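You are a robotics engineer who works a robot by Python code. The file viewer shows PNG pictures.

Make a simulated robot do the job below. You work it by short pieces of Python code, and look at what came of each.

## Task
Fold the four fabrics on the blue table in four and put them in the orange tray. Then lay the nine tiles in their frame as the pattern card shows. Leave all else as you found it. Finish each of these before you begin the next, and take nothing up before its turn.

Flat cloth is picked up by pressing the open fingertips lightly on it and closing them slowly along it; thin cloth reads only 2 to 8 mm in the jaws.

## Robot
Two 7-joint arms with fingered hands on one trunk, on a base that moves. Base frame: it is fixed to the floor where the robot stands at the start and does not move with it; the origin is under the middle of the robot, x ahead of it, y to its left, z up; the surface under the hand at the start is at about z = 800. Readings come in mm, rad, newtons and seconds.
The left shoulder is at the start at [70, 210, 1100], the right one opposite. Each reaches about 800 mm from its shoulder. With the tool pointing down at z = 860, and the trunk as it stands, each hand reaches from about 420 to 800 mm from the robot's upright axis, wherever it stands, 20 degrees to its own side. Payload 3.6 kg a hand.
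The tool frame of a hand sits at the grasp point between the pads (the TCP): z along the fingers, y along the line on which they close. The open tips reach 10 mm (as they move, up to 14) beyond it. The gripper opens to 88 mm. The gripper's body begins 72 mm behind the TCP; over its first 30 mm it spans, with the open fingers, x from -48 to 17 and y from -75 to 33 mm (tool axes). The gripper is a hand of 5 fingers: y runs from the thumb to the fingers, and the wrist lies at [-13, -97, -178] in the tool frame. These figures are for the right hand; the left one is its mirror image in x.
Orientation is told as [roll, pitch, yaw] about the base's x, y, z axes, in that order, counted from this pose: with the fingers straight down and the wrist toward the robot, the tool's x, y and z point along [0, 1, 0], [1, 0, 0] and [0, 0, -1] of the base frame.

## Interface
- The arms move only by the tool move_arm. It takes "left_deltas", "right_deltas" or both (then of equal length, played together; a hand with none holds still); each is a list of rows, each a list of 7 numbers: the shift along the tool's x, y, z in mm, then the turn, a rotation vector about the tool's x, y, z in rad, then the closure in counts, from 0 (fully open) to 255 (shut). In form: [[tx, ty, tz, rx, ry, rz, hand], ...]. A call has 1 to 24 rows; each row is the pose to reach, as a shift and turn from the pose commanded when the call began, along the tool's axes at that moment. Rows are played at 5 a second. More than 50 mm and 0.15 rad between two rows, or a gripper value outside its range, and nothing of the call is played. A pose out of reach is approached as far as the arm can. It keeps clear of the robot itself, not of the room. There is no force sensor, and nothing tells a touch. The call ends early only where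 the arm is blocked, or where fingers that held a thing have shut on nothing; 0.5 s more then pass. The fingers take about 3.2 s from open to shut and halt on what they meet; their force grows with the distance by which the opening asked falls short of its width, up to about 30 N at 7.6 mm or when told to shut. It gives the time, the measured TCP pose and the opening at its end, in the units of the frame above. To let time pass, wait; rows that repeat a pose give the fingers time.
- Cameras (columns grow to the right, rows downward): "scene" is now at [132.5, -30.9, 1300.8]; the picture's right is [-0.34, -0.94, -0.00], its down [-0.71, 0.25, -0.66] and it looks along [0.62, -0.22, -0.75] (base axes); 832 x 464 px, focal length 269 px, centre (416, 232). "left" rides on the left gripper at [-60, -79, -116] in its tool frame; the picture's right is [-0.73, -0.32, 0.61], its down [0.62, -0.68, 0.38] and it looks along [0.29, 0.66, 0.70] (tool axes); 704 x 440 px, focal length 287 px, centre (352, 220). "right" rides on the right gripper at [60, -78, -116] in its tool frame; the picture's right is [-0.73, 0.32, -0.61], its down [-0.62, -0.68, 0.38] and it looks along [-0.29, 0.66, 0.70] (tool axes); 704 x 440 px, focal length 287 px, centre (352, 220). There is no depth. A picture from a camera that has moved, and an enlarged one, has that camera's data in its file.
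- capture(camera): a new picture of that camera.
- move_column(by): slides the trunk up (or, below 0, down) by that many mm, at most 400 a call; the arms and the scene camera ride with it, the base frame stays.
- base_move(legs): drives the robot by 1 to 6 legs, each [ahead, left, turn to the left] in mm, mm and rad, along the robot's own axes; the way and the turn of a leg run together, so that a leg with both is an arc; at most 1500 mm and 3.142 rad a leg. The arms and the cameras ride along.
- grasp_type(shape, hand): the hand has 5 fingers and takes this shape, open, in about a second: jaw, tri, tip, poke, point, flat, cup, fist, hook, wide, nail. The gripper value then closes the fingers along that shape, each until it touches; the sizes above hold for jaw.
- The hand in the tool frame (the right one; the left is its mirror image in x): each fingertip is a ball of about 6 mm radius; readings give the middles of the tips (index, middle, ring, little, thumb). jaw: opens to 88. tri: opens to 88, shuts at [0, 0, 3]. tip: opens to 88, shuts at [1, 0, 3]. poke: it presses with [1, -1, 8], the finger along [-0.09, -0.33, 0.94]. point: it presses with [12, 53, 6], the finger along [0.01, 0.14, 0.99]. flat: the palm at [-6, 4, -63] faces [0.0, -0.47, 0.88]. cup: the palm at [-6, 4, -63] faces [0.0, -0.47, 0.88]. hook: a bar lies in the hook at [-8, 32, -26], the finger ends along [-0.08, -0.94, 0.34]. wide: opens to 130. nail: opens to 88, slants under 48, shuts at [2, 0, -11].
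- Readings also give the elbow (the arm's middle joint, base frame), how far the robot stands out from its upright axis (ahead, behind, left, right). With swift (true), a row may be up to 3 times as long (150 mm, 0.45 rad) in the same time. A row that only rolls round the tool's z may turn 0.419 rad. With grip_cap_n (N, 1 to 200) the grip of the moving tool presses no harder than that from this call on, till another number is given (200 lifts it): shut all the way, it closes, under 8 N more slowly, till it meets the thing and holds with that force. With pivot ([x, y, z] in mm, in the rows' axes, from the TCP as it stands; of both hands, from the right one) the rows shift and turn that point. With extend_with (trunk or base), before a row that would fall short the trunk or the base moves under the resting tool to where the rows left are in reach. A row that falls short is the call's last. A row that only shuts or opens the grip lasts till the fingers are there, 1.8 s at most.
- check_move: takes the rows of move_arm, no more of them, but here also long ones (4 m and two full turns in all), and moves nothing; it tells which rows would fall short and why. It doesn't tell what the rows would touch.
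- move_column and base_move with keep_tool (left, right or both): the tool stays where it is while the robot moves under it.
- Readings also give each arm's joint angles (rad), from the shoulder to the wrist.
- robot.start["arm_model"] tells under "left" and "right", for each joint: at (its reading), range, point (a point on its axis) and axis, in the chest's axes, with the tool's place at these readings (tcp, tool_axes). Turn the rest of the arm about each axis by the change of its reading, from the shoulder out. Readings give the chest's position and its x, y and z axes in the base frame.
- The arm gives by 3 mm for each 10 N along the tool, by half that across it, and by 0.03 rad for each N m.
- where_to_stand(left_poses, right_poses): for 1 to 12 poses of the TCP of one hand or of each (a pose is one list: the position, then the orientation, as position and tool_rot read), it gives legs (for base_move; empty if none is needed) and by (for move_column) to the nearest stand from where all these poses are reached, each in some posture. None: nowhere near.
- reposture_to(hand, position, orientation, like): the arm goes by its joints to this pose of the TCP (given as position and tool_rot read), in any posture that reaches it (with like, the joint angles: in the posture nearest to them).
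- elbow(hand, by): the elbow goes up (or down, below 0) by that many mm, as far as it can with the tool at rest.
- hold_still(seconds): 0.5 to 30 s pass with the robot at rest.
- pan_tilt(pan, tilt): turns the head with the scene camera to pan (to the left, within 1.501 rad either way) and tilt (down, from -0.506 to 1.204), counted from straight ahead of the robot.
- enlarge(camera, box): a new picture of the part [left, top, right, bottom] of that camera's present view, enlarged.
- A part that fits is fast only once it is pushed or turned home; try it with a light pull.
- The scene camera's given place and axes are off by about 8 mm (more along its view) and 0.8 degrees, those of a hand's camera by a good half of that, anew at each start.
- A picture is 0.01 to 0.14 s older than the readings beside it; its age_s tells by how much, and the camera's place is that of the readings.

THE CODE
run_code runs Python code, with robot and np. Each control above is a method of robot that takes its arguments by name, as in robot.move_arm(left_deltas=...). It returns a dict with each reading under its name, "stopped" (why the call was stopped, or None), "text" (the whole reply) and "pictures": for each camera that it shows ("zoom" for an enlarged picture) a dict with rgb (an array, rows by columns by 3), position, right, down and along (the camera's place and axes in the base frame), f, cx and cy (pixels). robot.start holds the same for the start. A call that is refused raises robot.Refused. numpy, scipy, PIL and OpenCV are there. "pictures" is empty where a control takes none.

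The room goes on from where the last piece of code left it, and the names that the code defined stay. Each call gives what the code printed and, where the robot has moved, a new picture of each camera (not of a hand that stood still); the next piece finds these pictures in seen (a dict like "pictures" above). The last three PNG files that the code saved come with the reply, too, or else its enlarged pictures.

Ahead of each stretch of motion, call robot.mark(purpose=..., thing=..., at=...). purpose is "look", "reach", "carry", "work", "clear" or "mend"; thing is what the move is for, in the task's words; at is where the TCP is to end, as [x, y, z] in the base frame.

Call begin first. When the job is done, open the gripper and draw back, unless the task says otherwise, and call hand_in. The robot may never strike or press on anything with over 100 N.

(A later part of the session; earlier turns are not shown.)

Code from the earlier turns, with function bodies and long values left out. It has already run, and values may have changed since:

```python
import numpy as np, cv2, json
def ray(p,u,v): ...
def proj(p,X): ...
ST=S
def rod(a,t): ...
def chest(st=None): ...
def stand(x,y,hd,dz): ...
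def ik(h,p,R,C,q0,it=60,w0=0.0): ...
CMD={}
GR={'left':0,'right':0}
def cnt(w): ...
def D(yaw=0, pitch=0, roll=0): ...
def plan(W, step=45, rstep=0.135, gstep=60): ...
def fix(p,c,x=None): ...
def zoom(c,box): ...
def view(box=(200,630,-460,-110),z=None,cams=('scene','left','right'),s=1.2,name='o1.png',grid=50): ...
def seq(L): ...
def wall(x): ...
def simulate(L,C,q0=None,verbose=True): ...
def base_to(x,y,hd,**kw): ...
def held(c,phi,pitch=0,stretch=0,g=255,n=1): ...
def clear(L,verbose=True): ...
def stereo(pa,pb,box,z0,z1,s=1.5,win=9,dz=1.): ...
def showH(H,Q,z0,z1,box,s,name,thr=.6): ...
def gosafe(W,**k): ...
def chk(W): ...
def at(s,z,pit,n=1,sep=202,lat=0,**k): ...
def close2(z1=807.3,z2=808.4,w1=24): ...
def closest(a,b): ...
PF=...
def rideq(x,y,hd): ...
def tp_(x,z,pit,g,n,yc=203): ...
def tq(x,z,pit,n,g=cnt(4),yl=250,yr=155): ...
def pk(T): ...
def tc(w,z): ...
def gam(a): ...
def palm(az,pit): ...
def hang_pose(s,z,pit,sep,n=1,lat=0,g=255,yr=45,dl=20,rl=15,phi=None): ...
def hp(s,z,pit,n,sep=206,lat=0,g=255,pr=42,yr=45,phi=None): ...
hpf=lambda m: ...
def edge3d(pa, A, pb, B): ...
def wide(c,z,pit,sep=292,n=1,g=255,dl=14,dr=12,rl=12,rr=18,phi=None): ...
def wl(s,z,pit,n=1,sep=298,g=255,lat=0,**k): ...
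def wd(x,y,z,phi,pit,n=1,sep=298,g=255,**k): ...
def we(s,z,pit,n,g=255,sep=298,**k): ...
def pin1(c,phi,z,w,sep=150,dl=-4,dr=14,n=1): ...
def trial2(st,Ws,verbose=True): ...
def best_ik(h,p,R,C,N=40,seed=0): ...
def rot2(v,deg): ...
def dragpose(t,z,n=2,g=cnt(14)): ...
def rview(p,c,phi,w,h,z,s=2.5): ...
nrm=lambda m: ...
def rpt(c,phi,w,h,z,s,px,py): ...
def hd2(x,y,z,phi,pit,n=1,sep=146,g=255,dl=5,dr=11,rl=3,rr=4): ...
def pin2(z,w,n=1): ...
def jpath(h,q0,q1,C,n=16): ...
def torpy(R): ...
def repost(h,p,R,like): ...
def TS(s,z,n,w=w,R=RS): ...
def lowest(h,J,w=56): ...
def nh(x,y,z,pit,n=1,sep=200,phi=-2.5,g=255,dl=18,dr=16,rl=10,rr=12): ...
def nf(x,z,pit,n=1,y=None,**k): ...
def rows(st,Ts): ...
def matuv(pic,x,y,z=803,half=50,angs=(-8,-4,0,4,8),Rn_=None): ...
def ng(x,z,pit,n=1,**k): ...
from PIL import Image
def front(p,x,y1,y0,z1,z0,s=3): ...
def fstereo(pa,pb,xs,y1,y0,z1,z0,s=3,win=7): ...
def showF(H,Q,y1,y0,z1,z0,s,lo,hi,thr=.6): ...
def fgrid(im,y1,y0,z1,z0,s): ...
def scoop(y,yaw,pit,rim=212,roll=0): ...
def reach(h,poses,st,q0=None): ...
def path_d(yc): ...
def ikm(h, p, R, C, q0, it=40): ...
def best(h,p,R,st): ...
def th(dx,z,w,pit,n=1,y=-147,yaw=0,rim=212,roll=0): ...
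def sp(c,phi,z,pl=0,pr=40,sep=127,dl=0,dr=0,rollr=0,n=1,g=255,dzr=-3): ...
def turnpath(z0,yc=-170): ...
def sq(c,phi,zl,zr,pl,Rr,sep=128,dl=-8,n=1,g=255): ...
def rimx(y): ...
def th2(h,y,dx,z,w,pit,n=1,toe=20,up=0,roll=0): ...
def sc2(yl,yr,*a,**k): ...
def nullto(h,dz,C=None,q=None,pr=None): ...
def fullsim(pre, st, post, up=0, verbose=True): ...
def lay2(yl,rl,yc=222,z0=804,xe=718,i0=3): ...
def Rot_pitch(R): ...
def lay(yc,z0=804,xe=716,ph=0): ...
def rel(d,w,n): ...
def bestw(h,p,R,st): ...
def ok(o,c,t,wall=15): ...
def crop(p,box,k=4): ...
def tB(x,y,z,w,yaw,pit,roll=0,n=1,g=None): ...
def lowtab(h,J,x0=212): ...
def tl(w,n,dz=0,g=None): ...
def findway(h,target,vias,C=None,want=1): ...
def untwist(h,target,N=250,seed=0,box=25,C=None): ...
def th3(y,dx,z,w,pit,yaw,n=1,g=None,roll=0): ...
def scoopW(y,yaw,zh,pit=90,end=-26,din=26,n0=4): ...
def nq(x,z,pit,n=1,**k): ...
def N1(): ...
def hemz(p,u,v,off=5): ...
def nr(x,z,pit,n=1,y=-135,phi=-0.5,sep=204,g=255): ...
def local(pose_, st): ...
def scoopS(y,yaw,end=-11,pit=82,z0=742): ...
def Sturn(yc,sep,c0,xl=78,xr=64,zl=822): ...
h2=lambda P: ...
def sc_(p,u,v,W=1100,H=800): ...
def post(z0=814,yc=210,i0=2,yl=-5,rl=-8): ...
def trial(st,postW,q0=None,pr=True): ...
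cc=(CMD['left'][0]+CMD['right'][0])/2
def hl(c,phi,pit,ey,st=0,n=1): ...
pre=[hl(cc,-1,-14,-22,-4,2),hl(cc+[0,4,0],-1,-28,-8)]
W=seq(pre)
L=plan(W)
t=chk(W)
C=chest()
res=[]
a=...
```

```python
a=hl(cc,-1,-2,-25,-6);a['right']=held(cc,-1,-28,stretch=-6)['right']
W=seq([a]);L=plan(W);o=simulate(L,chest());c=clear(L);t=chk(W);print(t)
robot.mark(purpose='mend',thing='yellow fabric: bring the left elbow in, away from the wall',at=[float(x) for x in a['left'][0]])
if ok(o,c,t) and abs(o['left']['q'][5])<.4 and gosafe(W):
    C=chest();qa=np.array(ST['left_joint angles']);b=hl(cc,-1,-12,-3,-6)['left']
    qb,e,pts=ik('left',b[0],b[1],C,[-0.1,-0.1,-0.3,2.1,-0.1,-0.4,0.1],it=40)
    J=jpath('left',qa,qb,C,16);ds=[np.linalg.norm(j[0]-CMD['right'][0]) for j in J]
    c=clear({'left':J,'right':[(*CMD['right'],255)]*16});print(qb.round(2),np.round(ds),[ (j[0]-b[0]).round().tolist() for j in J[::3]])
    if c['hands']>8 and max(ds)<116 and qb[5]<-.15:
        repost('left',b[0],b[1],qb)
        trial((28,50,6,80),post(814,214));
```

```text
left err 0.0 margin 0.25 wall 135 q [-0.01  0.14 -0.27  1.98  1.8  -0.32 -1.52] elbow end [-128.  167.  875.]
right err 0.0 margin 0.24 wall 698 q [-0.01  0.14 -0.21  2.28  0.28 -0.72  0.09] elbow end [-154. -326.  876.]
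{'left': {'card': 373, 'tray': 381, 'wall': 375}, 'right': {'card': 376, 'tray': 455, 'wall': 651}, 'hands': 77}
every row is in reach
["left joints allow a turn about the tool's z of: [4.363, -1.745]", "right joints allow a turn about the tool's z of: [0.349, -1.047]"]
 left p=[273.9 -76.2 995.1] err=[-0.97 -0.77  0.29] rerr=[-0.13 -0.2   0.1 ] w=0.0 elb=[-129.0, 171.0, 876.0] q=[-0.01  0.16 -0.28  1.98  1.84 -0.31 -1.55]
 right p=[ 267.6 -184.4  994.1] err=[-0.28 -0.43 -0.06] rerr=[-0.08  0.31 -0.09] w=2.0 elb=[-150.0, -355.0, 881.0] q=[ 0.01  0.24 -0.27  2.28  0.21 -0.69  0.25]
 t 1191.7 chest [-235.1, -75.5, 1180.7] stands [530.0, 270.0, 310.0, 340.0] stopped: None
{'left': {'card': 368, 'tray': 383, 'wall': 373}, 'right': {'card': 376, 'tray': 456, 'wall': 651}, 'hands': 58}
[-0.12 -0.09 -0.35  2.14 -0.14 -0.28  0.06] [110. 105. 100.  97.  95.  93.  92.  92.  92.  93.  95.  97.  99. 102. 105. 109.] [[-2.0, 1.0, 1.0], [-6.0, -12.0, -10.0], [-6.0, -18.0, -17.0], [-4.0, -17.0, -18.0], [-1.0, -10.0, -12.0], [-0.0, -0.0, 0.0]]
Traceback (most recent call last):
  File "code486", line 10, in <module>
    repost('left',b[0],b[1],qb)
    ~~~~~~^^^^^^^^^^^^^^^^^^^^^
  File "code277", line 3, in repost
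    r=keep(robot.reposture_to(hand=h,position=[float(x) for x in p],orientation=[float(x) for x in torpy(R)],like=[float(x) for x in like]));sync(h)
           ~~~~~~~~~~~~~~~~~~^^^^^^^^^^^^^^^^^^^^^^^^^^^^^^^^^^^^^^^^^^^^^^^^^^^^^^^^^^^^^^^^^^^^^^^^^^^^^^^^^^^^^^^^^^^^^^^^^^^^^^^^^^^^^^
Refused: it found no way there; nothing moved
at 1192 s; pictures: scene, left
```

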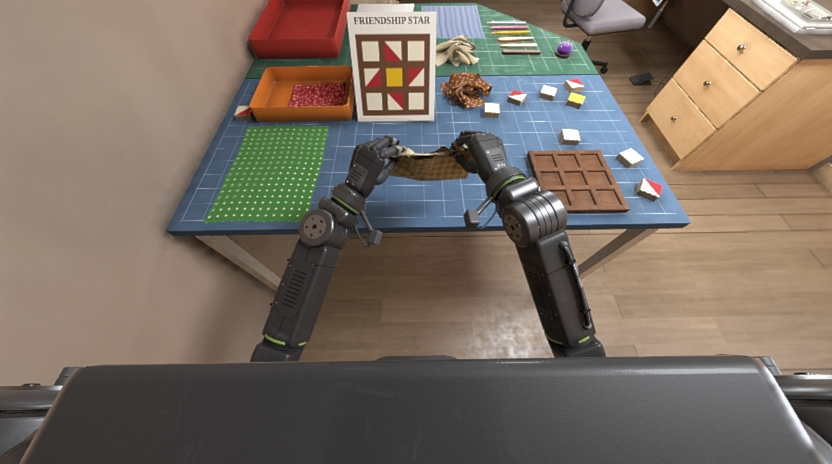

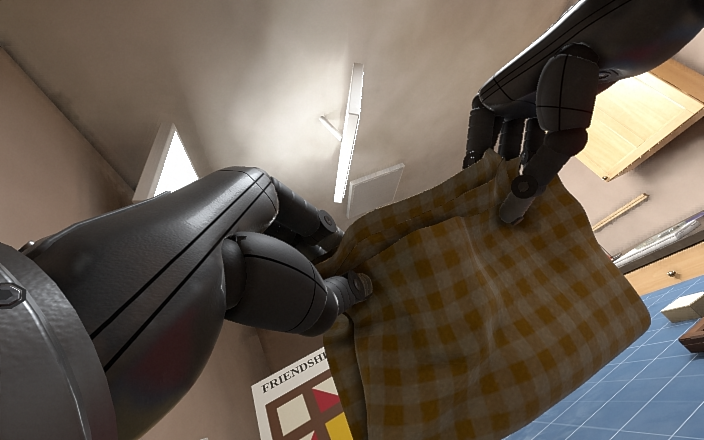

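```python
def trace(h,Wl,C=None,q=None,step=45,rstep=.135):
    C=C or chest();q=np.array(ST[h+'_joint angles'] if q is None else q);L=plan({h:Wl},step,rstep)[h];out=[]
    for p,R,g in L:
        q,e,pts=ik(h,p,R,C,q,it=25);out.append(np.r_[q,pts[3]])
    return np.array(out)
for name,P in dict(a=[(-8,-35),(-16,-38),(-28,-30),(-28,-5)],b=[(-10,-28),(-20,-28),(-28,-20),(-28,-5)],c=[(-6,-40),(-16,-45),(-28,-40),(-28,-5)]).items():
    for dy in (0,20):
        T=trace('left',[hl(cc+[0,dy*min(1,(i+1)/2),0],-1,p,y,-6,3)['left'] for i,(p,y) in enumerate(P)])
        print(name,dy,'q5',T[:,4].round(1),'q6',T[:,5].round(2),T[-1,7:].round())
```

```text
a 0 q5 [ 1.8  1.8  1.8  1.7  1.6  1.5  1.1  0.9  0.7  0.5  0.3  0.1 -0.1] q6 [-0.3  -0.3  -0.32 -0.27 -0.21 -0.2  -0.35 -0.52 -0.66 -0.71 -0.74 -0.76 -0.75] [-139.   84.  877.]
a 20 q5 [ 1.8  1.8  1.8  1.8  1.7  1.7  1.1  0.9  0.8  0.6  0.4  0.2 -0. ] q6 [-0.3  -0.32 -0.35 -0.31 -0.27 -0.25 -0.27 -0.46 -0.62 -0.68 -0.72 -0.75 -0.76] [-136.  108.  874.]
b 0 q5 [1.8 1.7 1.9 2.1 2.3 2.5 2.6 2.7 2.8 2.7 2.7 2.7] q6 [-0.2   0.08  0.19  0.3   0.36  0.41  0.52  0.62  0.72  0.85  0.99  1.11] [  39.  295. 1005.]
b 20 q5 [1.8 1.6 1.9 2.1 2.3 2.4 2.5 2.6 2.7 2.7 2.7 2.7] q6 [-0.21 -0.04  0.2   0.27  0.33  0.37  0.48  0.58  0.67  0.81  0.95  1.08] [  31.  315. 1016.]
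c 0 q5 [ 1.9  1.9  1.9  1.9  1.8  1.8  1.6  1.3  1.1  0.8  0.5  0.3  0.1 -0.1] q6 [-0.36 -0.43 -0.5  -0.47 -0.45 -0.44 -0.34 -0.33 -0.44 -0.53 -0.63 -0.7  -0.74 -0.75] [-127.  111.  874.]
c 20 q5 [ 1.9  1.9  2.   1.9  1.9  1.9  1.7  1.5  1.2  0.8  0.6  0.3  0.1 -0.1] q6 [-0.36 -0.44 -0.52 -0.5  -0.49 -0.49 -0.39 -0.33 -0.39 -0.49 -0.59 -0.68 -0.73 -0.76] [-126.  133.  874.]
at 1192 s; pictures: none, as the robot has not moved
```

```python
P=[(-7,-38,6),(-16,-42,12),(-28,-34,15),(-28,-5,15)];pre=[]
for p_,y_,dy in P:
    a=hl(cc+[0,dy,0],-1,p_,y_,-8 if y_<-10 else 0,2);a['right']=held(cc+[0,dy,0],-1,-28,stretch=-8 if y_<-10 else 0)['right'];pre.append(a)
W=seq(pre);L=plan(W);o=simulate(L,chest());c=clear(L);t=chk(W);print(t,trace('left',W['left'])[:,5].round(2))
if ok(o,c,t) and o['left']['q'][5]<-.4 and gosafe(W):
    trial((28,50,6,80),post(814,214));
```

```text
left err 0.0 margin 0.25 wall 132 q [-0.01 -0.01 -0.33  2.26 -0.04 -0.76  0.15] elbow end [-131.  119.  874.]
right err 0.0 margin 0.24 wall 682 q [ 0.02  0.2  -0.29  2.27  0.17 -0.7   0.24] elbow end [-148. -341.  879.]
{'left': {'card': 367, 'tray': 371, 'wall': 324}, 'right': {'card': 376, 'tray': 447, 'wall': 635}, 'hands': 60}
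every row is in reach [-0.36 -0.44 -0.39 -0.37 -0.28 -0.53 -0.62 -0.69 -0.74 -0.76]
["left joints allow a turn about the tool's z of: [5.236, -0.175]", "right joints allow a turn about the tool's z of: [0.349, -1.047]"]
 left p=[273.8 -58.4 994.9] err=[-1.27 -0.97  1.26] rerr=[ 0.1  -0.05  0.09] w=0.0 elb=[-123.0, 137.0, 874.0] q=[ 0.02  0.06 -0.37  2.27 -0.08 -0.77  0.25]
 right p=[ 267.3 -172.1  994.5] err=[-0.53 -0.13  0.34] rerr=[-0.08  0.2  -0.09] w=2.0 elb=[-145.0, -357.0, 882.0] q=[ 0.03  0.25 -0.32  2.28  0.13 -0.7   0.32]
 t 1198.2 chest [-235.1, -75.3, 1180.0] stands [530.0, 270.0, 280.0, 340.0] stopped: None
[('left', 0, 0.32, 'wall', 28, 'elbz', 884, [0.6, 0.2, -0.4, 1.1, 0.5, -0.6, 0.0]), ('right', 0, 0.03, 'wall', 342, 'elbz', 881, [0.5, -0.2, -0.2, 1.1, -0.2, -0.5, 0.5])] {'left': {'card': 177, 'tray': 19, 'wall': 86}, 'right': {'card': 8, 'tray': 16, 'wall': 295}, 'hands': 34}
at 1198 s; pictures: scene, right, left
```

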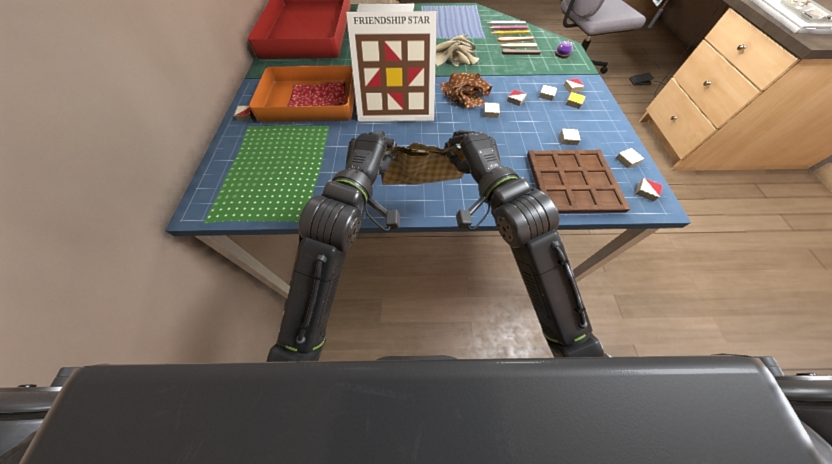

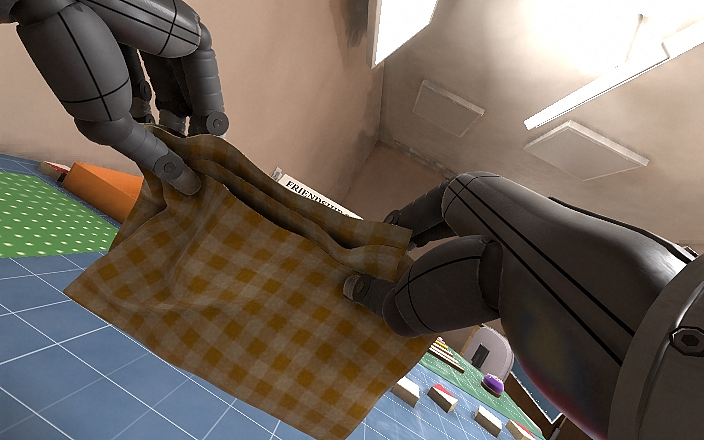

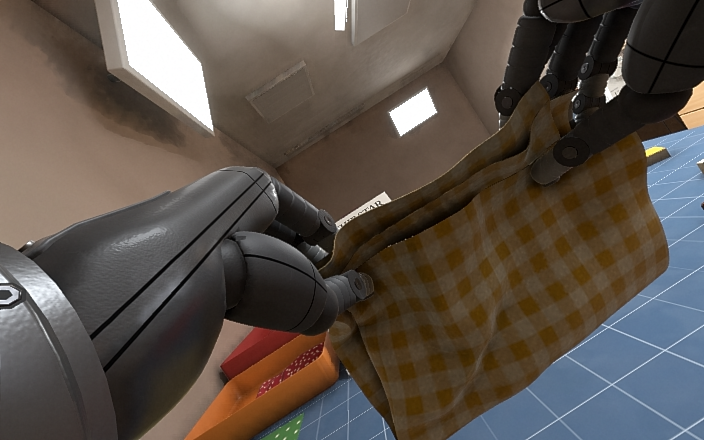

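```python
PF['right']=(PF['right'][0],rod([0,0,1],np.radians(-6))@PF['right'][1])
trial((28,50,6,80),post(814,212))
robot.mark(purpose='carry',thing='yellow fabric',at=[716,212,837])
base_to(28,50,6)
Pp=post(814,212)
W=seq(Pp[:3]);L=plan(W);o=simulate(L,chest());c=clear(L);t=chk(W);print(t)
L2=plan(seq(Pp));simulate(L2,chest());clear(L2)
if ok(o,c,t): gosafe(W)
PS=zoom('scene',[230,110,470,290]);Image.fromarray(gam(PS['rgb'])).resize((1100,800),Image.LANCZOS).save('a.png')
```

```text
[('left', 0, 0.32, 'wall', 30, 'elbz', 884, [0.6, 0.2, -0.4, 1.1, 0.5, -0.6, 0.0]), ('right', 0, 0.03, 'wall', 325, 'elbz', 879, [0.6, -0.2, -0.4, 1.1, -0.4, -0.6, 0.7])] {'left': {'card': 175, 'tray': 19, 'wall': 88}, 'right': {'card': 21, 'tray': 18, 'wall': 282}, 'hands': 19}
base [33.7, 47.7, 0.105] stands [530.0, 270.0, 280.0, 340.0] None
left err 0.0 margin 0.31 wall 29 q [ 0.87  0.41 -0.8   1.04  0.78  0.08  0.12] elbow end [ 302.  397. 1007.]
right err 0.0 margin 0.03 wall 326 q [ 0.65 -0.37 -0.07  1.03 -1.29 -0.13  1.12] elbow end [307. -16. 970.]
{'left': {'card': 182, 'tray': 87, 'wall': 88}, 'right': {'card': 43, 'tray': 86, 'wall': 283}, 'hands': 32}
every row is in reach
left err 0.0 margin 0.31 wall 29 q [ 0.61  0.24 -0.39  1.15  0.53 -0.56  0.01] elbow end [268. 350. 949.]
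right err 0.0 margin 0.03 wall 325 q [ 0.56 -0.23 -0.35  1.07 -0.42 -0.58  0.7 ] elbow end [297. -53. 943.]
{'left': {'card': 175, 'tray': 19, 'wall': 88}, 'right': {'card': 21, 'tray': 18, 'wall': 282}, 'hands': 19}
["left joints allow a turn about the tool's z of: [1.047, -0.698]", "right joints allow a turn about the tool's z of: [0.524, -2.443]"]
 left p=[778.3 268.9 974.2] err=[-0.33 -0.37  0.05] rerr=[ 0.01  0.04 -0.1 ] w=0.0 elb=[298.0, 393.0, 1002.0] q=[ 0.84  0.41 -0.74  1.07  0.56  0.06  0.3 ]
 right p=[771.  154.3 974.4] err=[-0.37 -0.43  0.55] rerr=[0.02 0.04 0.02] w=1.8 elb=[345.0, -90.0, 974.0] q=[ 0.75 -0.07 -0.65  1.05 -1.09 -0.46  1.51]
 t 1203.8 chest [36.7, 51.9, 1180.1] stands [780.0, 270.0, 390.0, 270.0] stopped: None
at 1204 s; pictures: scene, right, left, a.png
```

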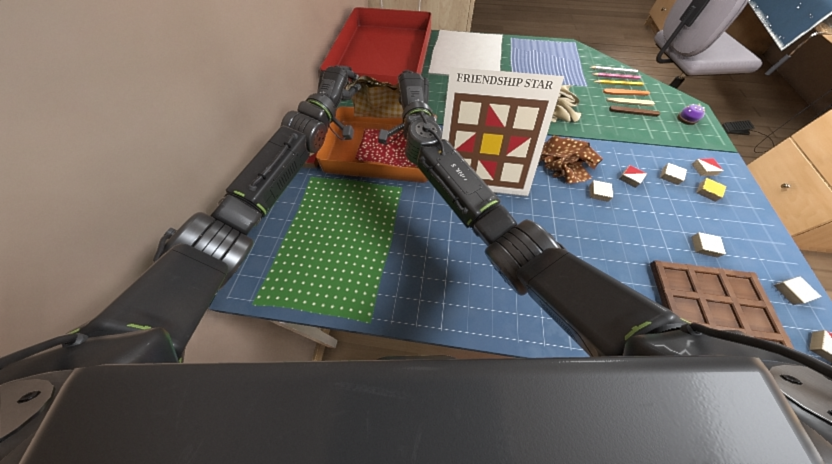

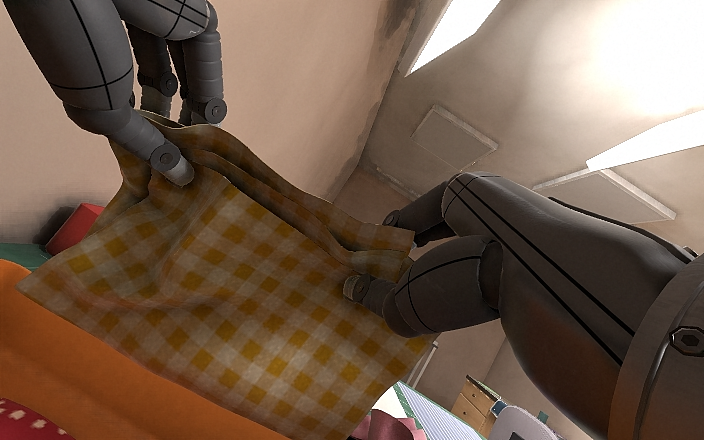

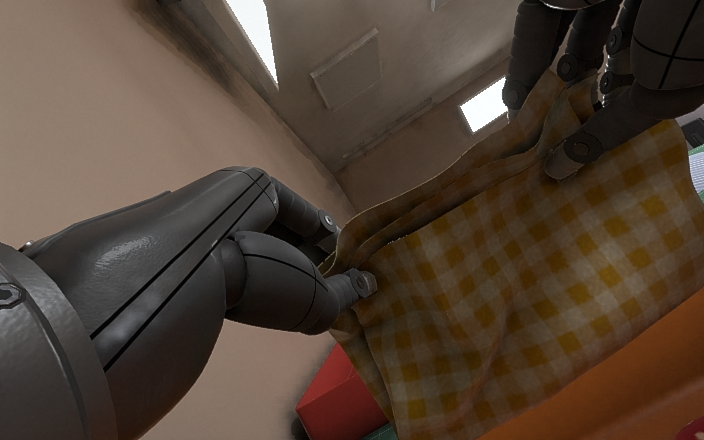

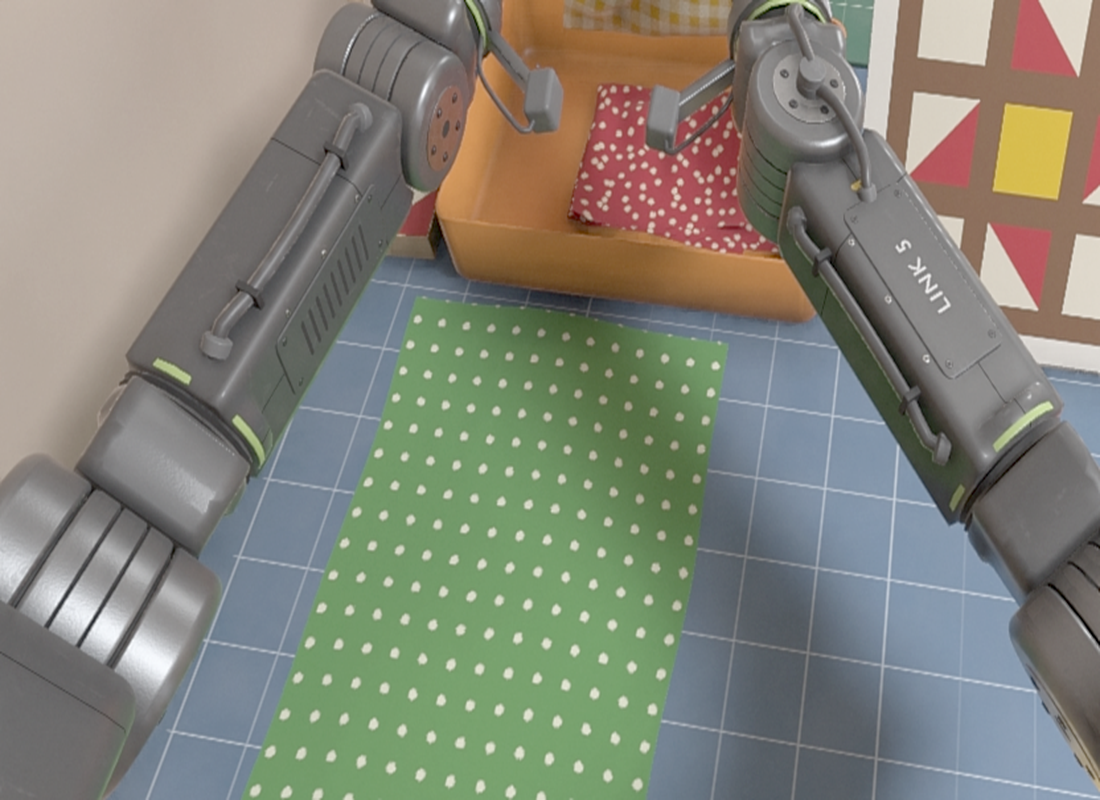

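```python
PS=zoom('scene',[320,60,440,150]);Image.fromarray(gam(PS['rgb'])).resize((1100,800),Image.LANCZOS).save('a.png')
PR=fix(seen['right'],'right');o_,d_=ray(PR,16,284)
for x in(780,800,820,840):
    X=o_+d_*(x-o_[0])/d_[0];uv=proj(PS,X);print(X.round(),(uv*[1100/PS['rgb'].shape[1],800/PS['rgb'].shape[0]]).round())
W=seq(Pp[3:]);L=plan(W);o=simulate(L,chest());c=clear(L);t=chk(W);print(t,trace('left',W['left'])[:,5].round(2))
```

```text
[780. 297. 884.] [367. 493.]
[800. 311. 873.] [350. 480.]
[820. 324. 862.] [334. 468.]
[840. 338. 851.] [320. 456.]
left err 0.0 margin 0.67 wall 42 q [ 0.67  0.34 -0.59  1.16  0.52 -0.5   0.22] elbow end [273. 378. 962.]
right err 0.0 margin 0.25 wall 325 q [ 0.63 -0.09 -0.6   1.08 -0.37 -0.65  0.95] elbow end [318. -85. 948.]
{'left': {'card': 175, 'tray': 19, 'wall': 90}, 'right': {'card': 21, 'tray': 18, 'wall': 282}, 'hands': 19}
every row is in reach [ 0.15  0.24  0.26  0.28  0.12 -0.02 -0.16 -0.29 -0.37 -0.45 -0.47 -0.5 ]
at 1208 s; pictures: scene, a.png
```

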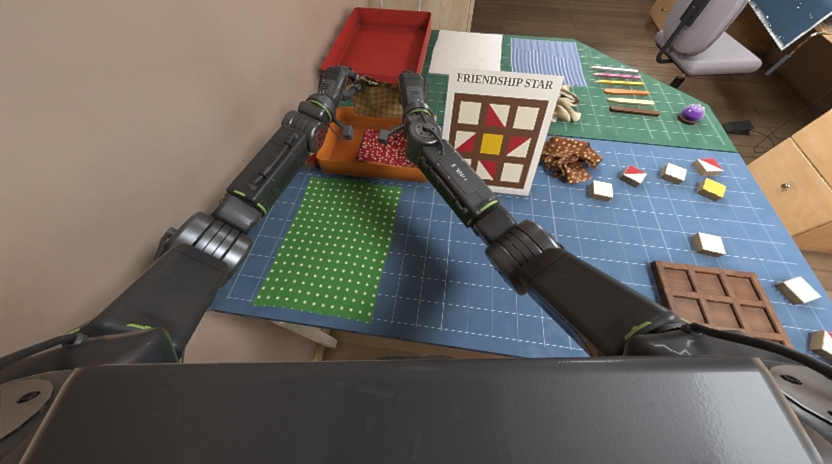

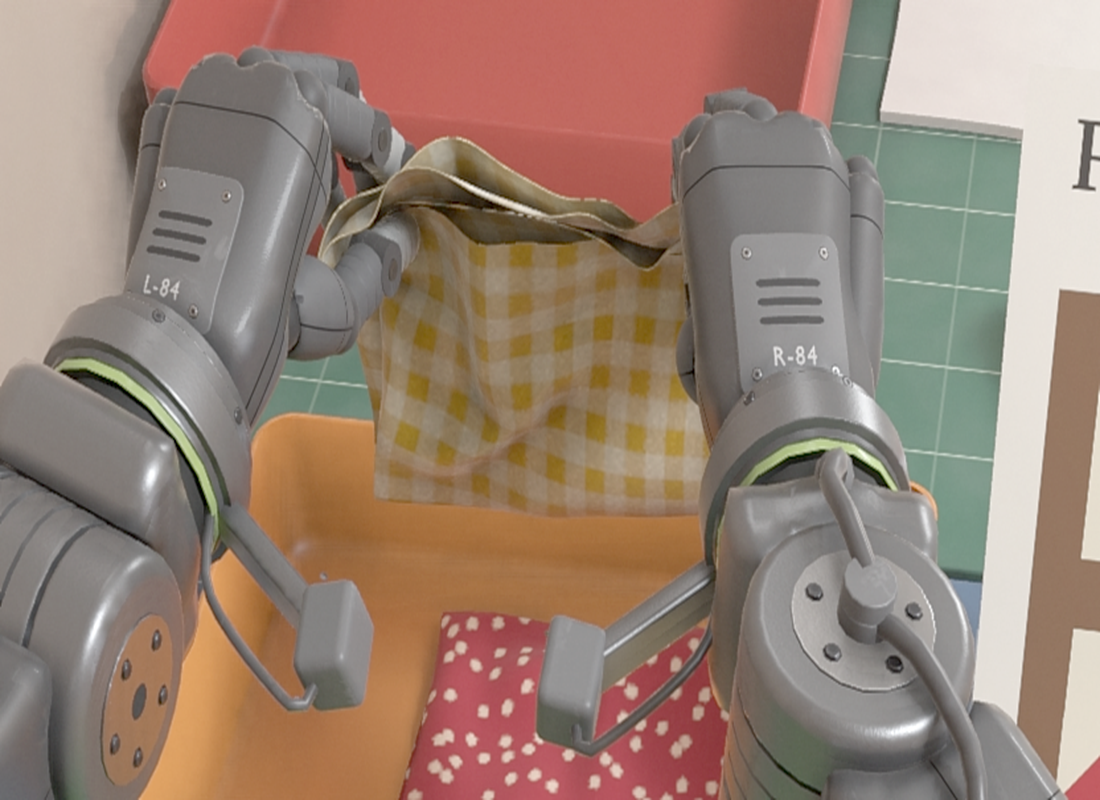

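```python
robot.mark(purpose='carry',thing='yellow fabric',at=[716,212,837])
def staged(P,cuts):
    i=0
    for j in cuts:
        W=seq(P[i:j]);L=plan(seq(P[i:]));o=simulate(L,chest(),verbose=False)
        if o['left']['wall']<15: print('wall!',o['left']['wall']);return False
        if not gosafe(W,quiet=True): return False
        e=ST['left_elbow'];print(j,np.round(ST['left_joint angles'],2),e,round(wall(e[0])-e[1]-65));i=j
    return True
staged(Pp[3:],[3,4,6])
PS=zoom('scene',[310,80,440,190]);Image.fromarray(gam(PS['rgb'])).resize((1100,900),Image.LANCZOS).save('a.png')
```

```text
["left joints allow a turn about the tool's z of: [0.873, -0.524]", "right joints allow a turn about the tool's z of: [0.873, -1.745]"]
3 [ 0.77  0.33 -0.69  0.97  0.55 -0.02  0.22] [293.0, 371.0, 982.0] 55
["left joints allow a turn about the tool's z of: [0.175, -0.698]", "right joints allow a turn about the tool's z of: [0.873, -1.745]"]
4 [ 0.68  0.34 -0.59  1.13  0.48 -0.28  0.23] [275.0, 374.0, 966.0] 53
["left joints allow a turn about the tool's z of: [0.175, -1.92]", "right joints allow a turn about the tool's z of: [0.873, -1.571]"]
6 [ 0.67  0.36 -0.62  1.17  0.52 -0.49  0.26] [270.0, 380.0, 965.0] 47
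at 1213 s; pictures: scene, right, left, a.png
```

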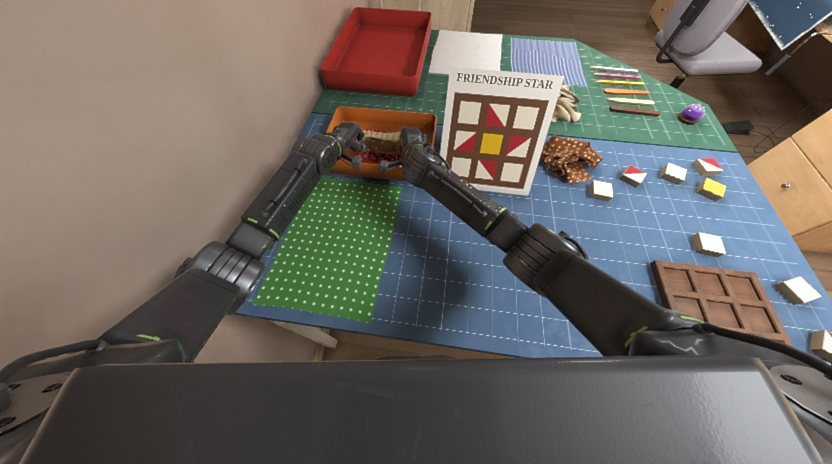

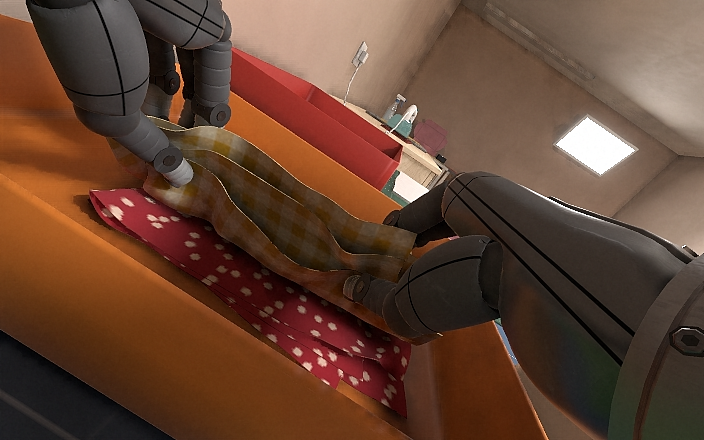

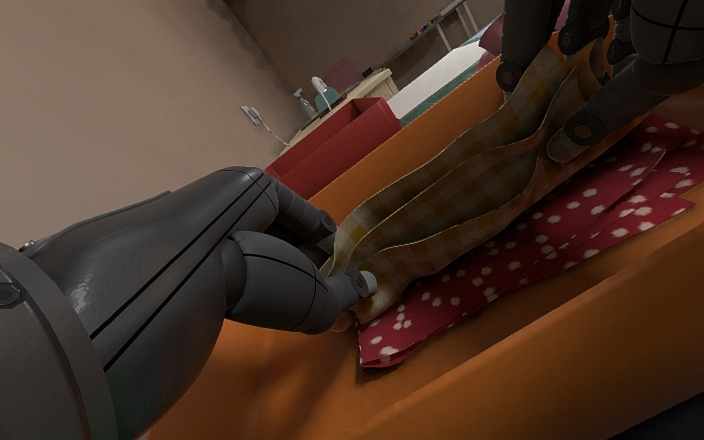

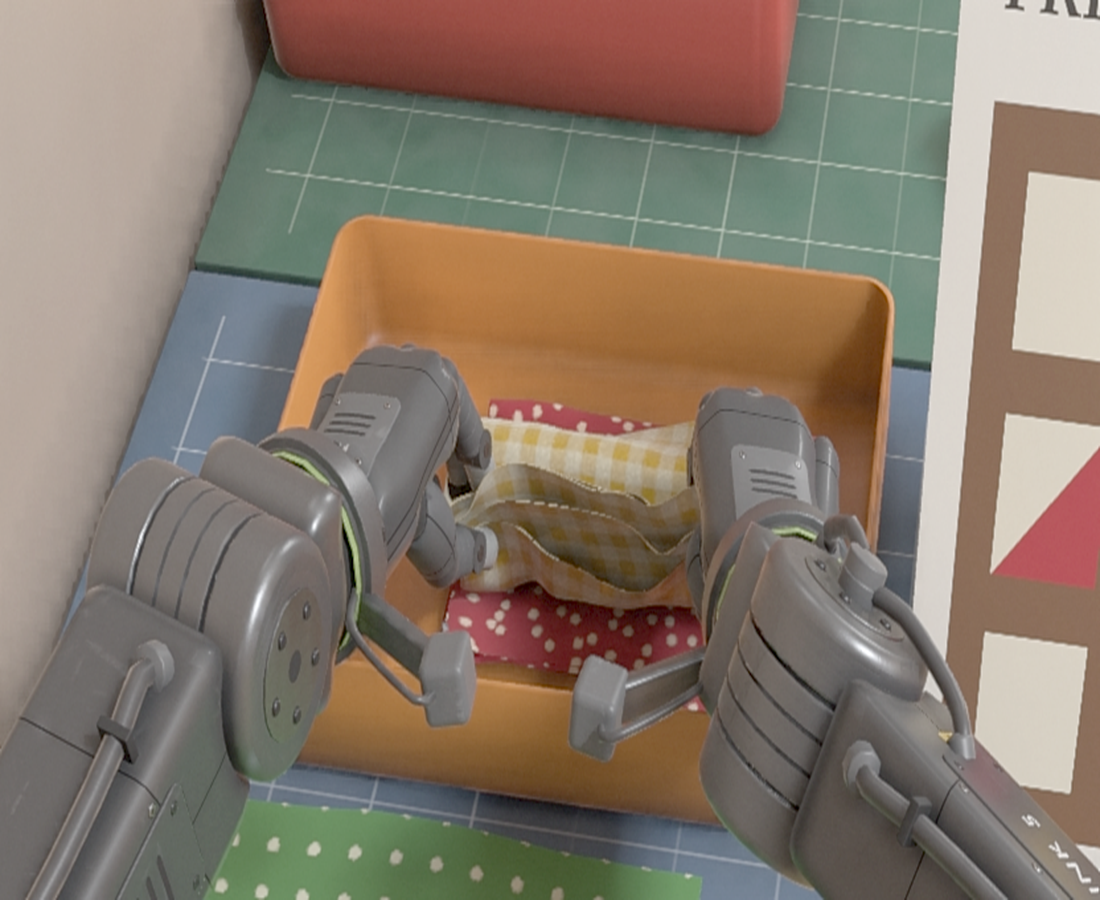

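```python
Pp=[rel([-7,0,-1],0,2),rel([-7,0,5],40,6),rel([-17,0,26],44,2),rel([-20,0,60],44,2)]
W=seq(Pp);L=plan(W);o=simulate(L,chest());c=clear(L);t=chk(W);print(t)
robot.mark(purpose='clear',thing='yellow fabric',at=[696,212,897])
if ok(o,c,t): gosafe(W)
PS=zoom('scene',[310,80,440,190]);Image.fromarray(gam(PS['rgb'])).resize((1100,900),Image.LANCZOS).save('a.png')
```

```text
left err 0.0 margin 0.71 wall 26 q [ 0.65  0.43 -0.56  1.43  0.48 -0.7   0.34] elbow end [261. 401. 966.]
right err 0.0 margin 0.46 wall 327 q [ 0.77  0.12 -0.92  1.35 -0.17 -0.92  1.15] elbow end [ 353. -138.  971.]
{'left': {'card': 182, 'tray': 9, 'wall': 107}, 'right': {'card': 31, 'tray': 8, 'wall': 284}, 'hands': 19}
every row is in reach
["left joints allow a turn about the tool's z of: [1.571, -1.396]", "right joints allow a turn about the tool's z of: [0.873, -1.047]"]
 left p=[698.5 269.5 896.6] err=[-0.85  0.23  0.78] rerr=[0.03 0.05 0.09] w=42.4 elb=[258.0, 401.0, 967.0] q=[ 0.64  0.43 -0.56  1.44  0.48 -0.7   0.34]
 right p=[691.5 153.7 898.6] err=[-1.15 -1.03  0.42] rerr=[-0.17  0.    0.  ] w=40.8 elb=[350.0, -141.0, 971.0] q=[ 0.77  0.12 -0.93  1.37 -0.17 -0.93  1.16]
 t 1220.4 chest [36.4, 51.8, 1179.9] stands [730.0, 270.0, 400.0, 300.0] stopped: None
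at 1220 s; pictures: scene, right, left, a.png
```

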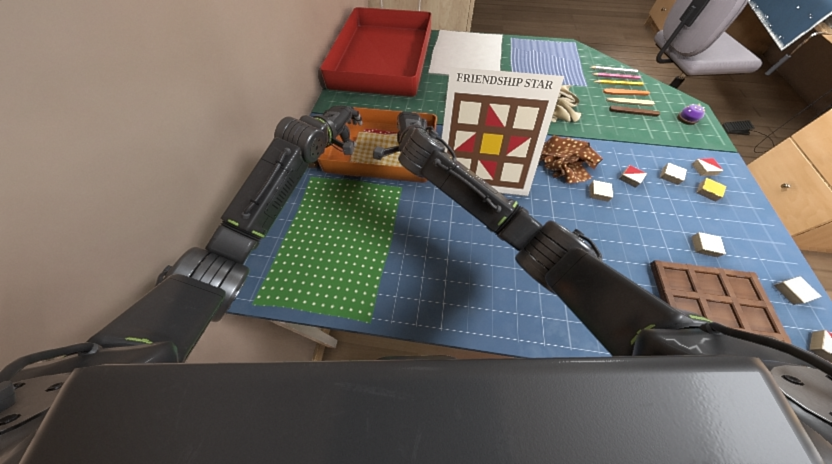

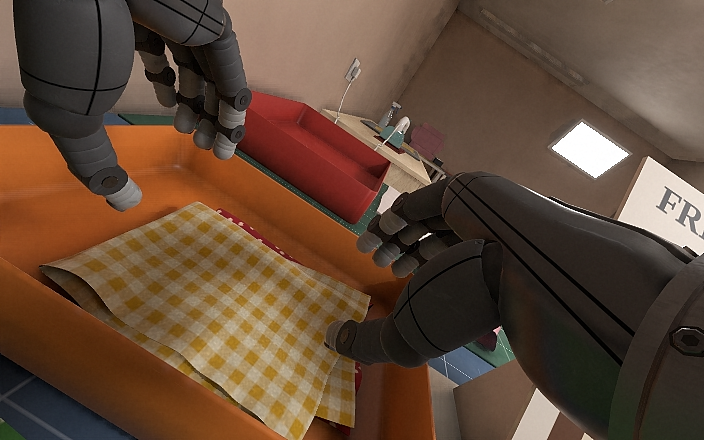

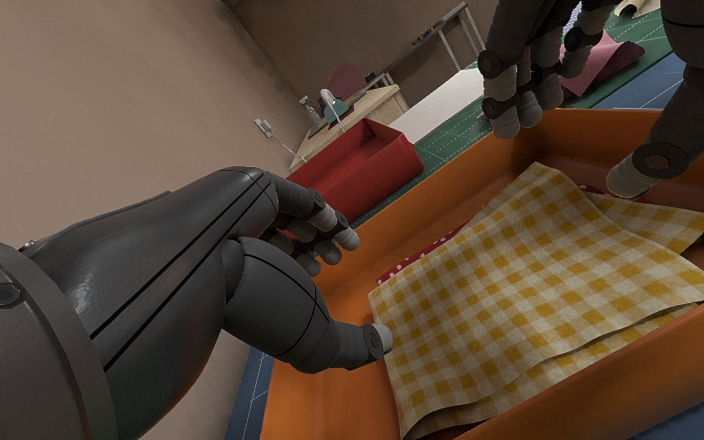

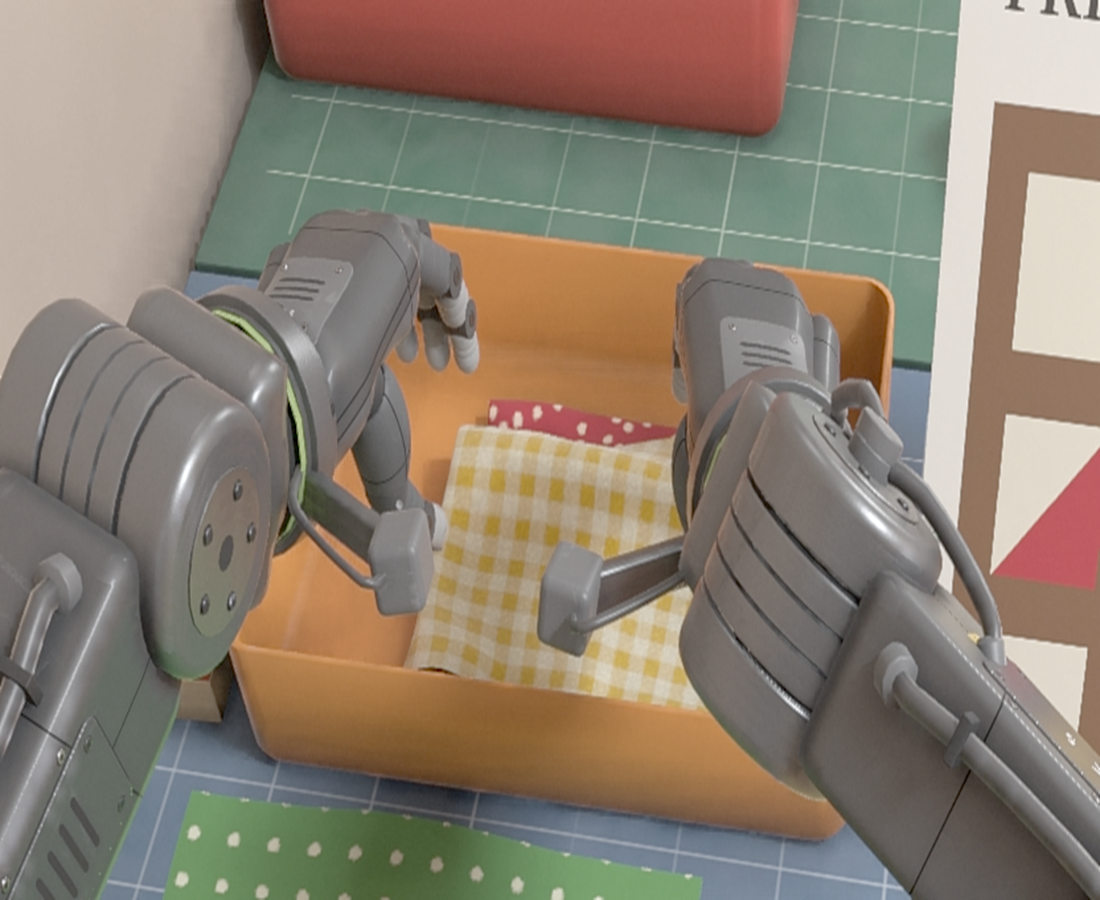

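```python
V=view((630,860,70,370),z=818,cams=('left','right'),s=2.4,name='o1.png')
PR=zoom('right',[200,290,420,440]);Image.fromarray(gam(PR['rgb'])).resize((1100,750),Image.LANCZOS).save('b.png')
H,Q=stereo(V['left'],V['right'],(640,840,90,330),800,850,s=3,win=7);showH(H,Q,800,850,(640,840,90,330),3,'c.png')
```

```text
at 1220 s; pictures: o1.png, b.png, c.png
```

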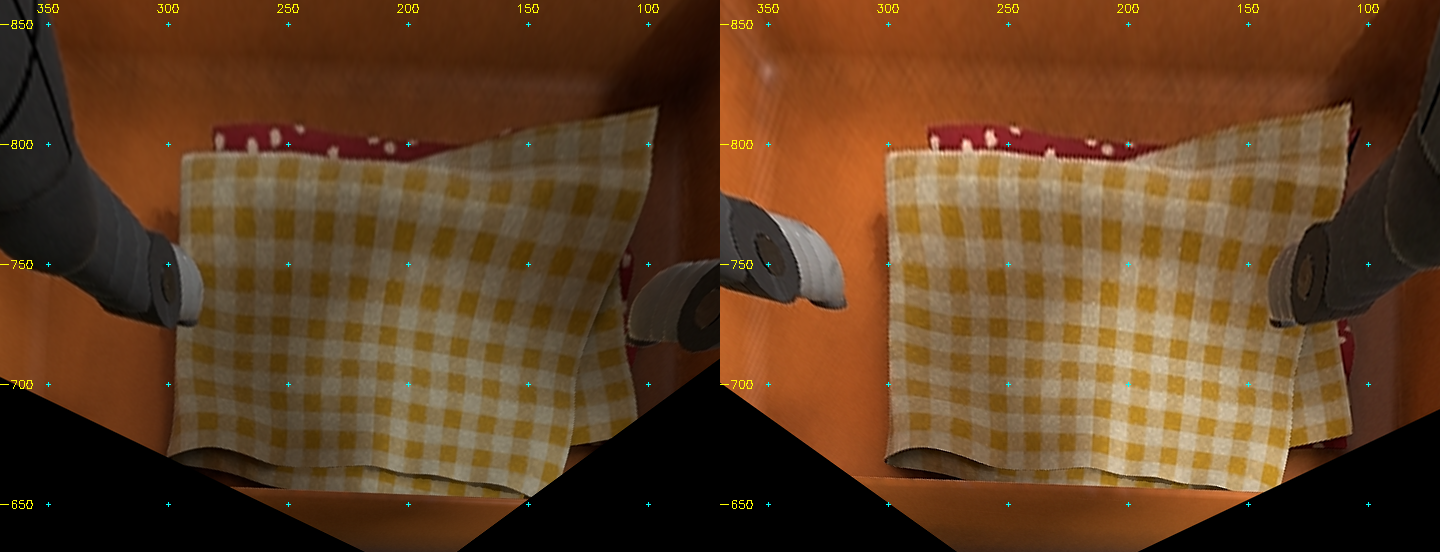

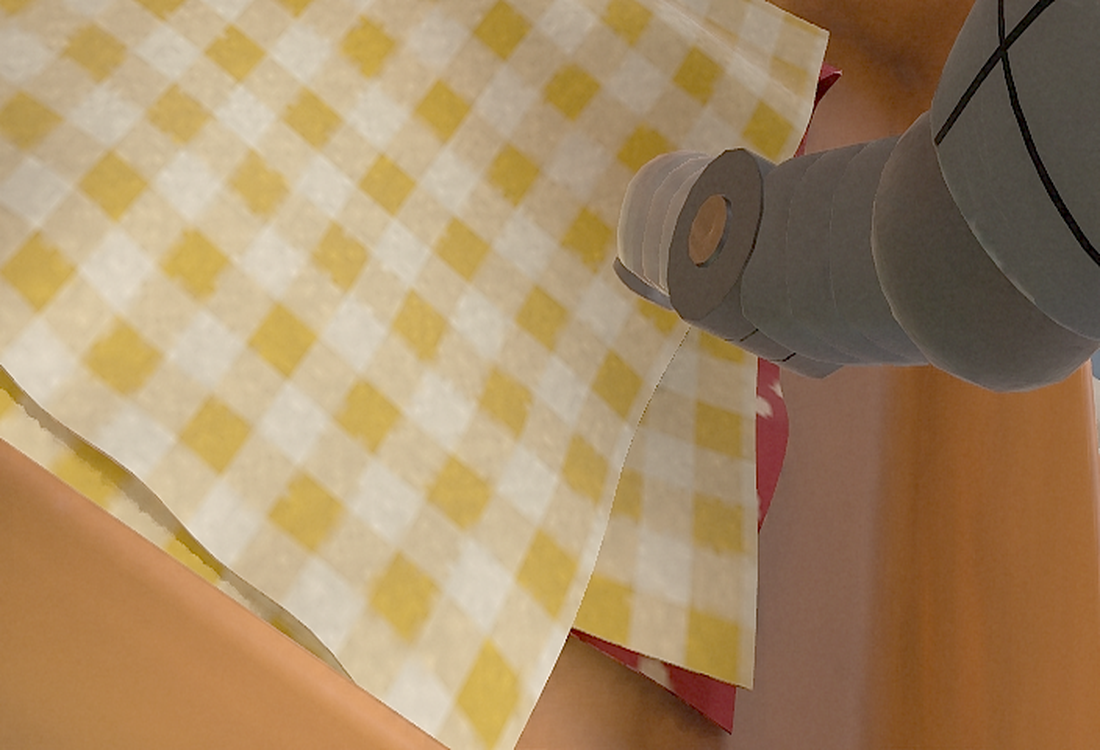

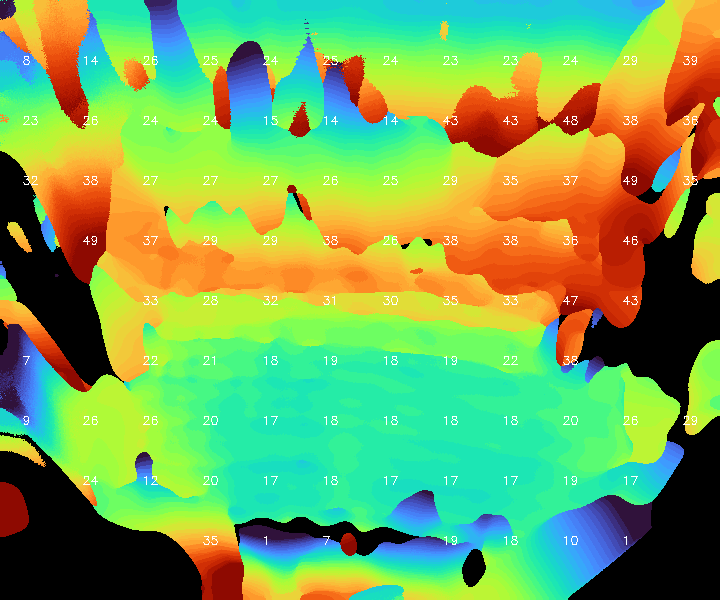

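```python
def ride(st,dz=None,n=10):
    # clearances while base (and column before it) ride to st
    bx,by,h=ST['robot x, y, heading'];C0=chest();dz=st[3];out={h_:[] for h_ in CMD};w=999
    for t in np.linspace(0,1,n):
        C=stand(bx+(st[0]-bx)*t,by+(st[1]-by)*t,h+(np.radians(st[2])-h)*t,dz)
        T=lambda p:C[1]@(C0[1].T@(np.array(p)-C0[0]))+C[0]
        for h_ in CMD: out[h_].append((T(CMD[h_][0]),C[1]@C0[1].T@CMD[h_][1],GR[h_]))
        e=T(ST['left_elbow']);w=min(w,wall(e[0])-e[1]-65)
    print('ride',clear(out,False),'elbow-wall',round(w),[out[h_][-1][0].round().tolist() for h_ in CMD])
A=(-196,75,-3,120);ride(A)
g=cnt(50)
def prs(dx,dy,z,n=1): return {'left':([500+dx,172+dy,z],D(-25,0,-4),g,n),'right':([338+dx,197+dy,z],D(20,0,4),g,n)}
for dz in (80,120,160):
    print(dz);trial((-196,75,-3,dz),[prs(0,0,870),prs(0,0,811),prs(-35,-220,811)])
```

```text
ride {'left': {'card': 171, 'tray': 60, 'wall': 111}, 'right': {'card': 47, 'tray': 62, 'wall': 288}, 'hands': 19} elbow-wall 29 [[500.0, 186.0, 938.0], [476.0, 74.0, 940.0]]
80
[('left', 0, 0.14, 'wall', 49, 'elbz', 1020, [1.1, -0.3, -0.9, 0.4, 0.6, -0.8, 0.3]), ('right', 0, 0.09, 'wall', 287, 'elbz', 9999, [0.6, 0.6, -1.0, 1.9, 0.5, -1.1, 0.6])] {'left': {'card': 90, 'tray': 76, 'wall': 175}, 'right': {'card': 170, 'tray': 153, 'wall': 254}, 'hands': 2}
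120
[('left', 21, 0.03, 'wall', 50, 'elbz', 9999, [1.1, -0.4, -1.1, 0.1, 0.9, -0.5, 0.1]), ('right', 0, 0.2, 'wall', 287, 'elbz', 9999, [0.6, 0.6, -1.0, 1.8, 0.5, -1.0, 0.7])] {'left': {'card': 90, 'tray': 76, 'wall': 175}, 'right': {'card': 186, 'tray': 164, 'wall': 254}, 'hands': 2}
160
[('left', 67, 0.03, 'wall', 51, 'elbz', 1106, [1.0, -0.4, -1.7, 0.1, 1.5, -0.5, 0.0]), ('right', 0, 0.28, 'wall', 287, 'elbz', 9999, [0.6, 0.6, -1.1, 1.6, 0.4, -0.9, 0.7])] {'left': {'card': 90, 'tray': 76, 'wall': 175}, 'right': {'card': 202, 'tray': 181, 'wall': 254}, 'hands': 2}
at 1220 s; pictures: none, as the robot has not moved
```

```python
def prs(dx,dy,z,n=1,yl=-45,yr=25,zl=0): return {'left':([478+dx,186+dy,z+zl],D(yl,0,-4),g,n),'right':([328+dx,204+dy,z],D(yr,0,4),g,n)}
for yl_,yr_ in((-35,20),(-45,25),(-55,25),(-55,35)):
    via={'left':([490,225,915],D(yl_*.5,10,-4),g),'right':([370,120,900],D(yr_,12,4),g)}
    print(yl_,yr_);trial((-196,75,-3,85),[via,prs(0,0,860,1,yl_,yr_),prs(0,0,811,1,yl_,yr_),prs(-35,-220,811,1,yl_,yr_)])
    a=prs(0,0,811,1,yl_,yr_);print(clear({h:[a[h][:3]] for h in a},False))
```

```text
-35 20
[('left', 0, 0.29, 'wall', 29, 'elbz', 9999, [1.0, -0.1, -0.9, 0.7, 0.6, -0.9, 0.1]), ('right', 0, 0.12, 'wall', 280, 'elbz', 9999, [0.6, 0.6, -1.0, 1.9, 0.5, -1.1, 0.7])] {'left': {'card': 110, 'tray': 95, 'wall': 147}, 'right': {'card': 173, 'tray': 155, 'wall': 247}, 'hands': 23}
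{'left': {'card': 152, 'tray': 95, 'wall': 170}, 'right': {'card': 270, 'tray': 249, 'wall': 247}, 'hands': 24}
-45 25
[('left', 0, 0.28, 'wall', 24, 'elbz', 1021, [1.0, -0.1, -0.9, 0.6, 0.9, -0.8, -0.2]), ('right', 0, 0.17, 'wall', 287, 'elbz', 9999, [0.7, 0.6, -1.1, 1.9, 0.6, -1.0, 0.6])] {'left': {'card': 108, 'tray': 94, 'wall': 137}, 'right': {'card': 169, 'tray': 151, 'wall': 255}, 'hands': 26}
{'left': {'card': 151, 'tray': 94, 'wall': 160}, 'right': {'card': 271, 'tray': 247, 'wall': 255}, 'hands': 27}
-55 25
[('left', 0, 0.22, 'wall', 20, 'elbz', 1034, [1.1, -0.2, -0.9, 0.4, 1.1, -0.8, -0.6]), ('right', 0, 0.17, 'wall', 287, 'elbz', 9999, [0.7, 0.6, -1.1, 1.9, 0.6, -1.0, 0.6])] {'left': {'card': 107, 'tray': 94, 'wall': 128}, 'right': {'card': 169, 'tray': 151, 'wall': 255}, 'hands': 33}
{'left': {'card': 146, 'tray': 94, 'wall': 152}, 'right': {'card': 271, 'tray': 247, 'wall': 255}, 'hands': 33}
-55 35
[('left', 0, 0.22, 'wall', 20, 'elbz', 1034, [1.1, -0.2, -0.9, 0.4, 1.1, -0.8, -0.6]), ('right', 0, 0.28, 'wall', 299, 'elbz', 9999, [0.8, 0.7, -1.2, 1.8, 0.8, -0.9, 0.5])] {'left': {'card': 107, 'tray': 94, 'wall': 128}, 'right': {'card': 166, 'tray': 148, 'wall': 252}, 'hands': 32}
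{'left': {'card': 146, 'tray': 94, 'wall': 152}, 'right': {'card': 273, 'tray': 245, 'wall': 252}, 'hands': 32}
at 1220 s; pictures: none, as the robot has not moved
```

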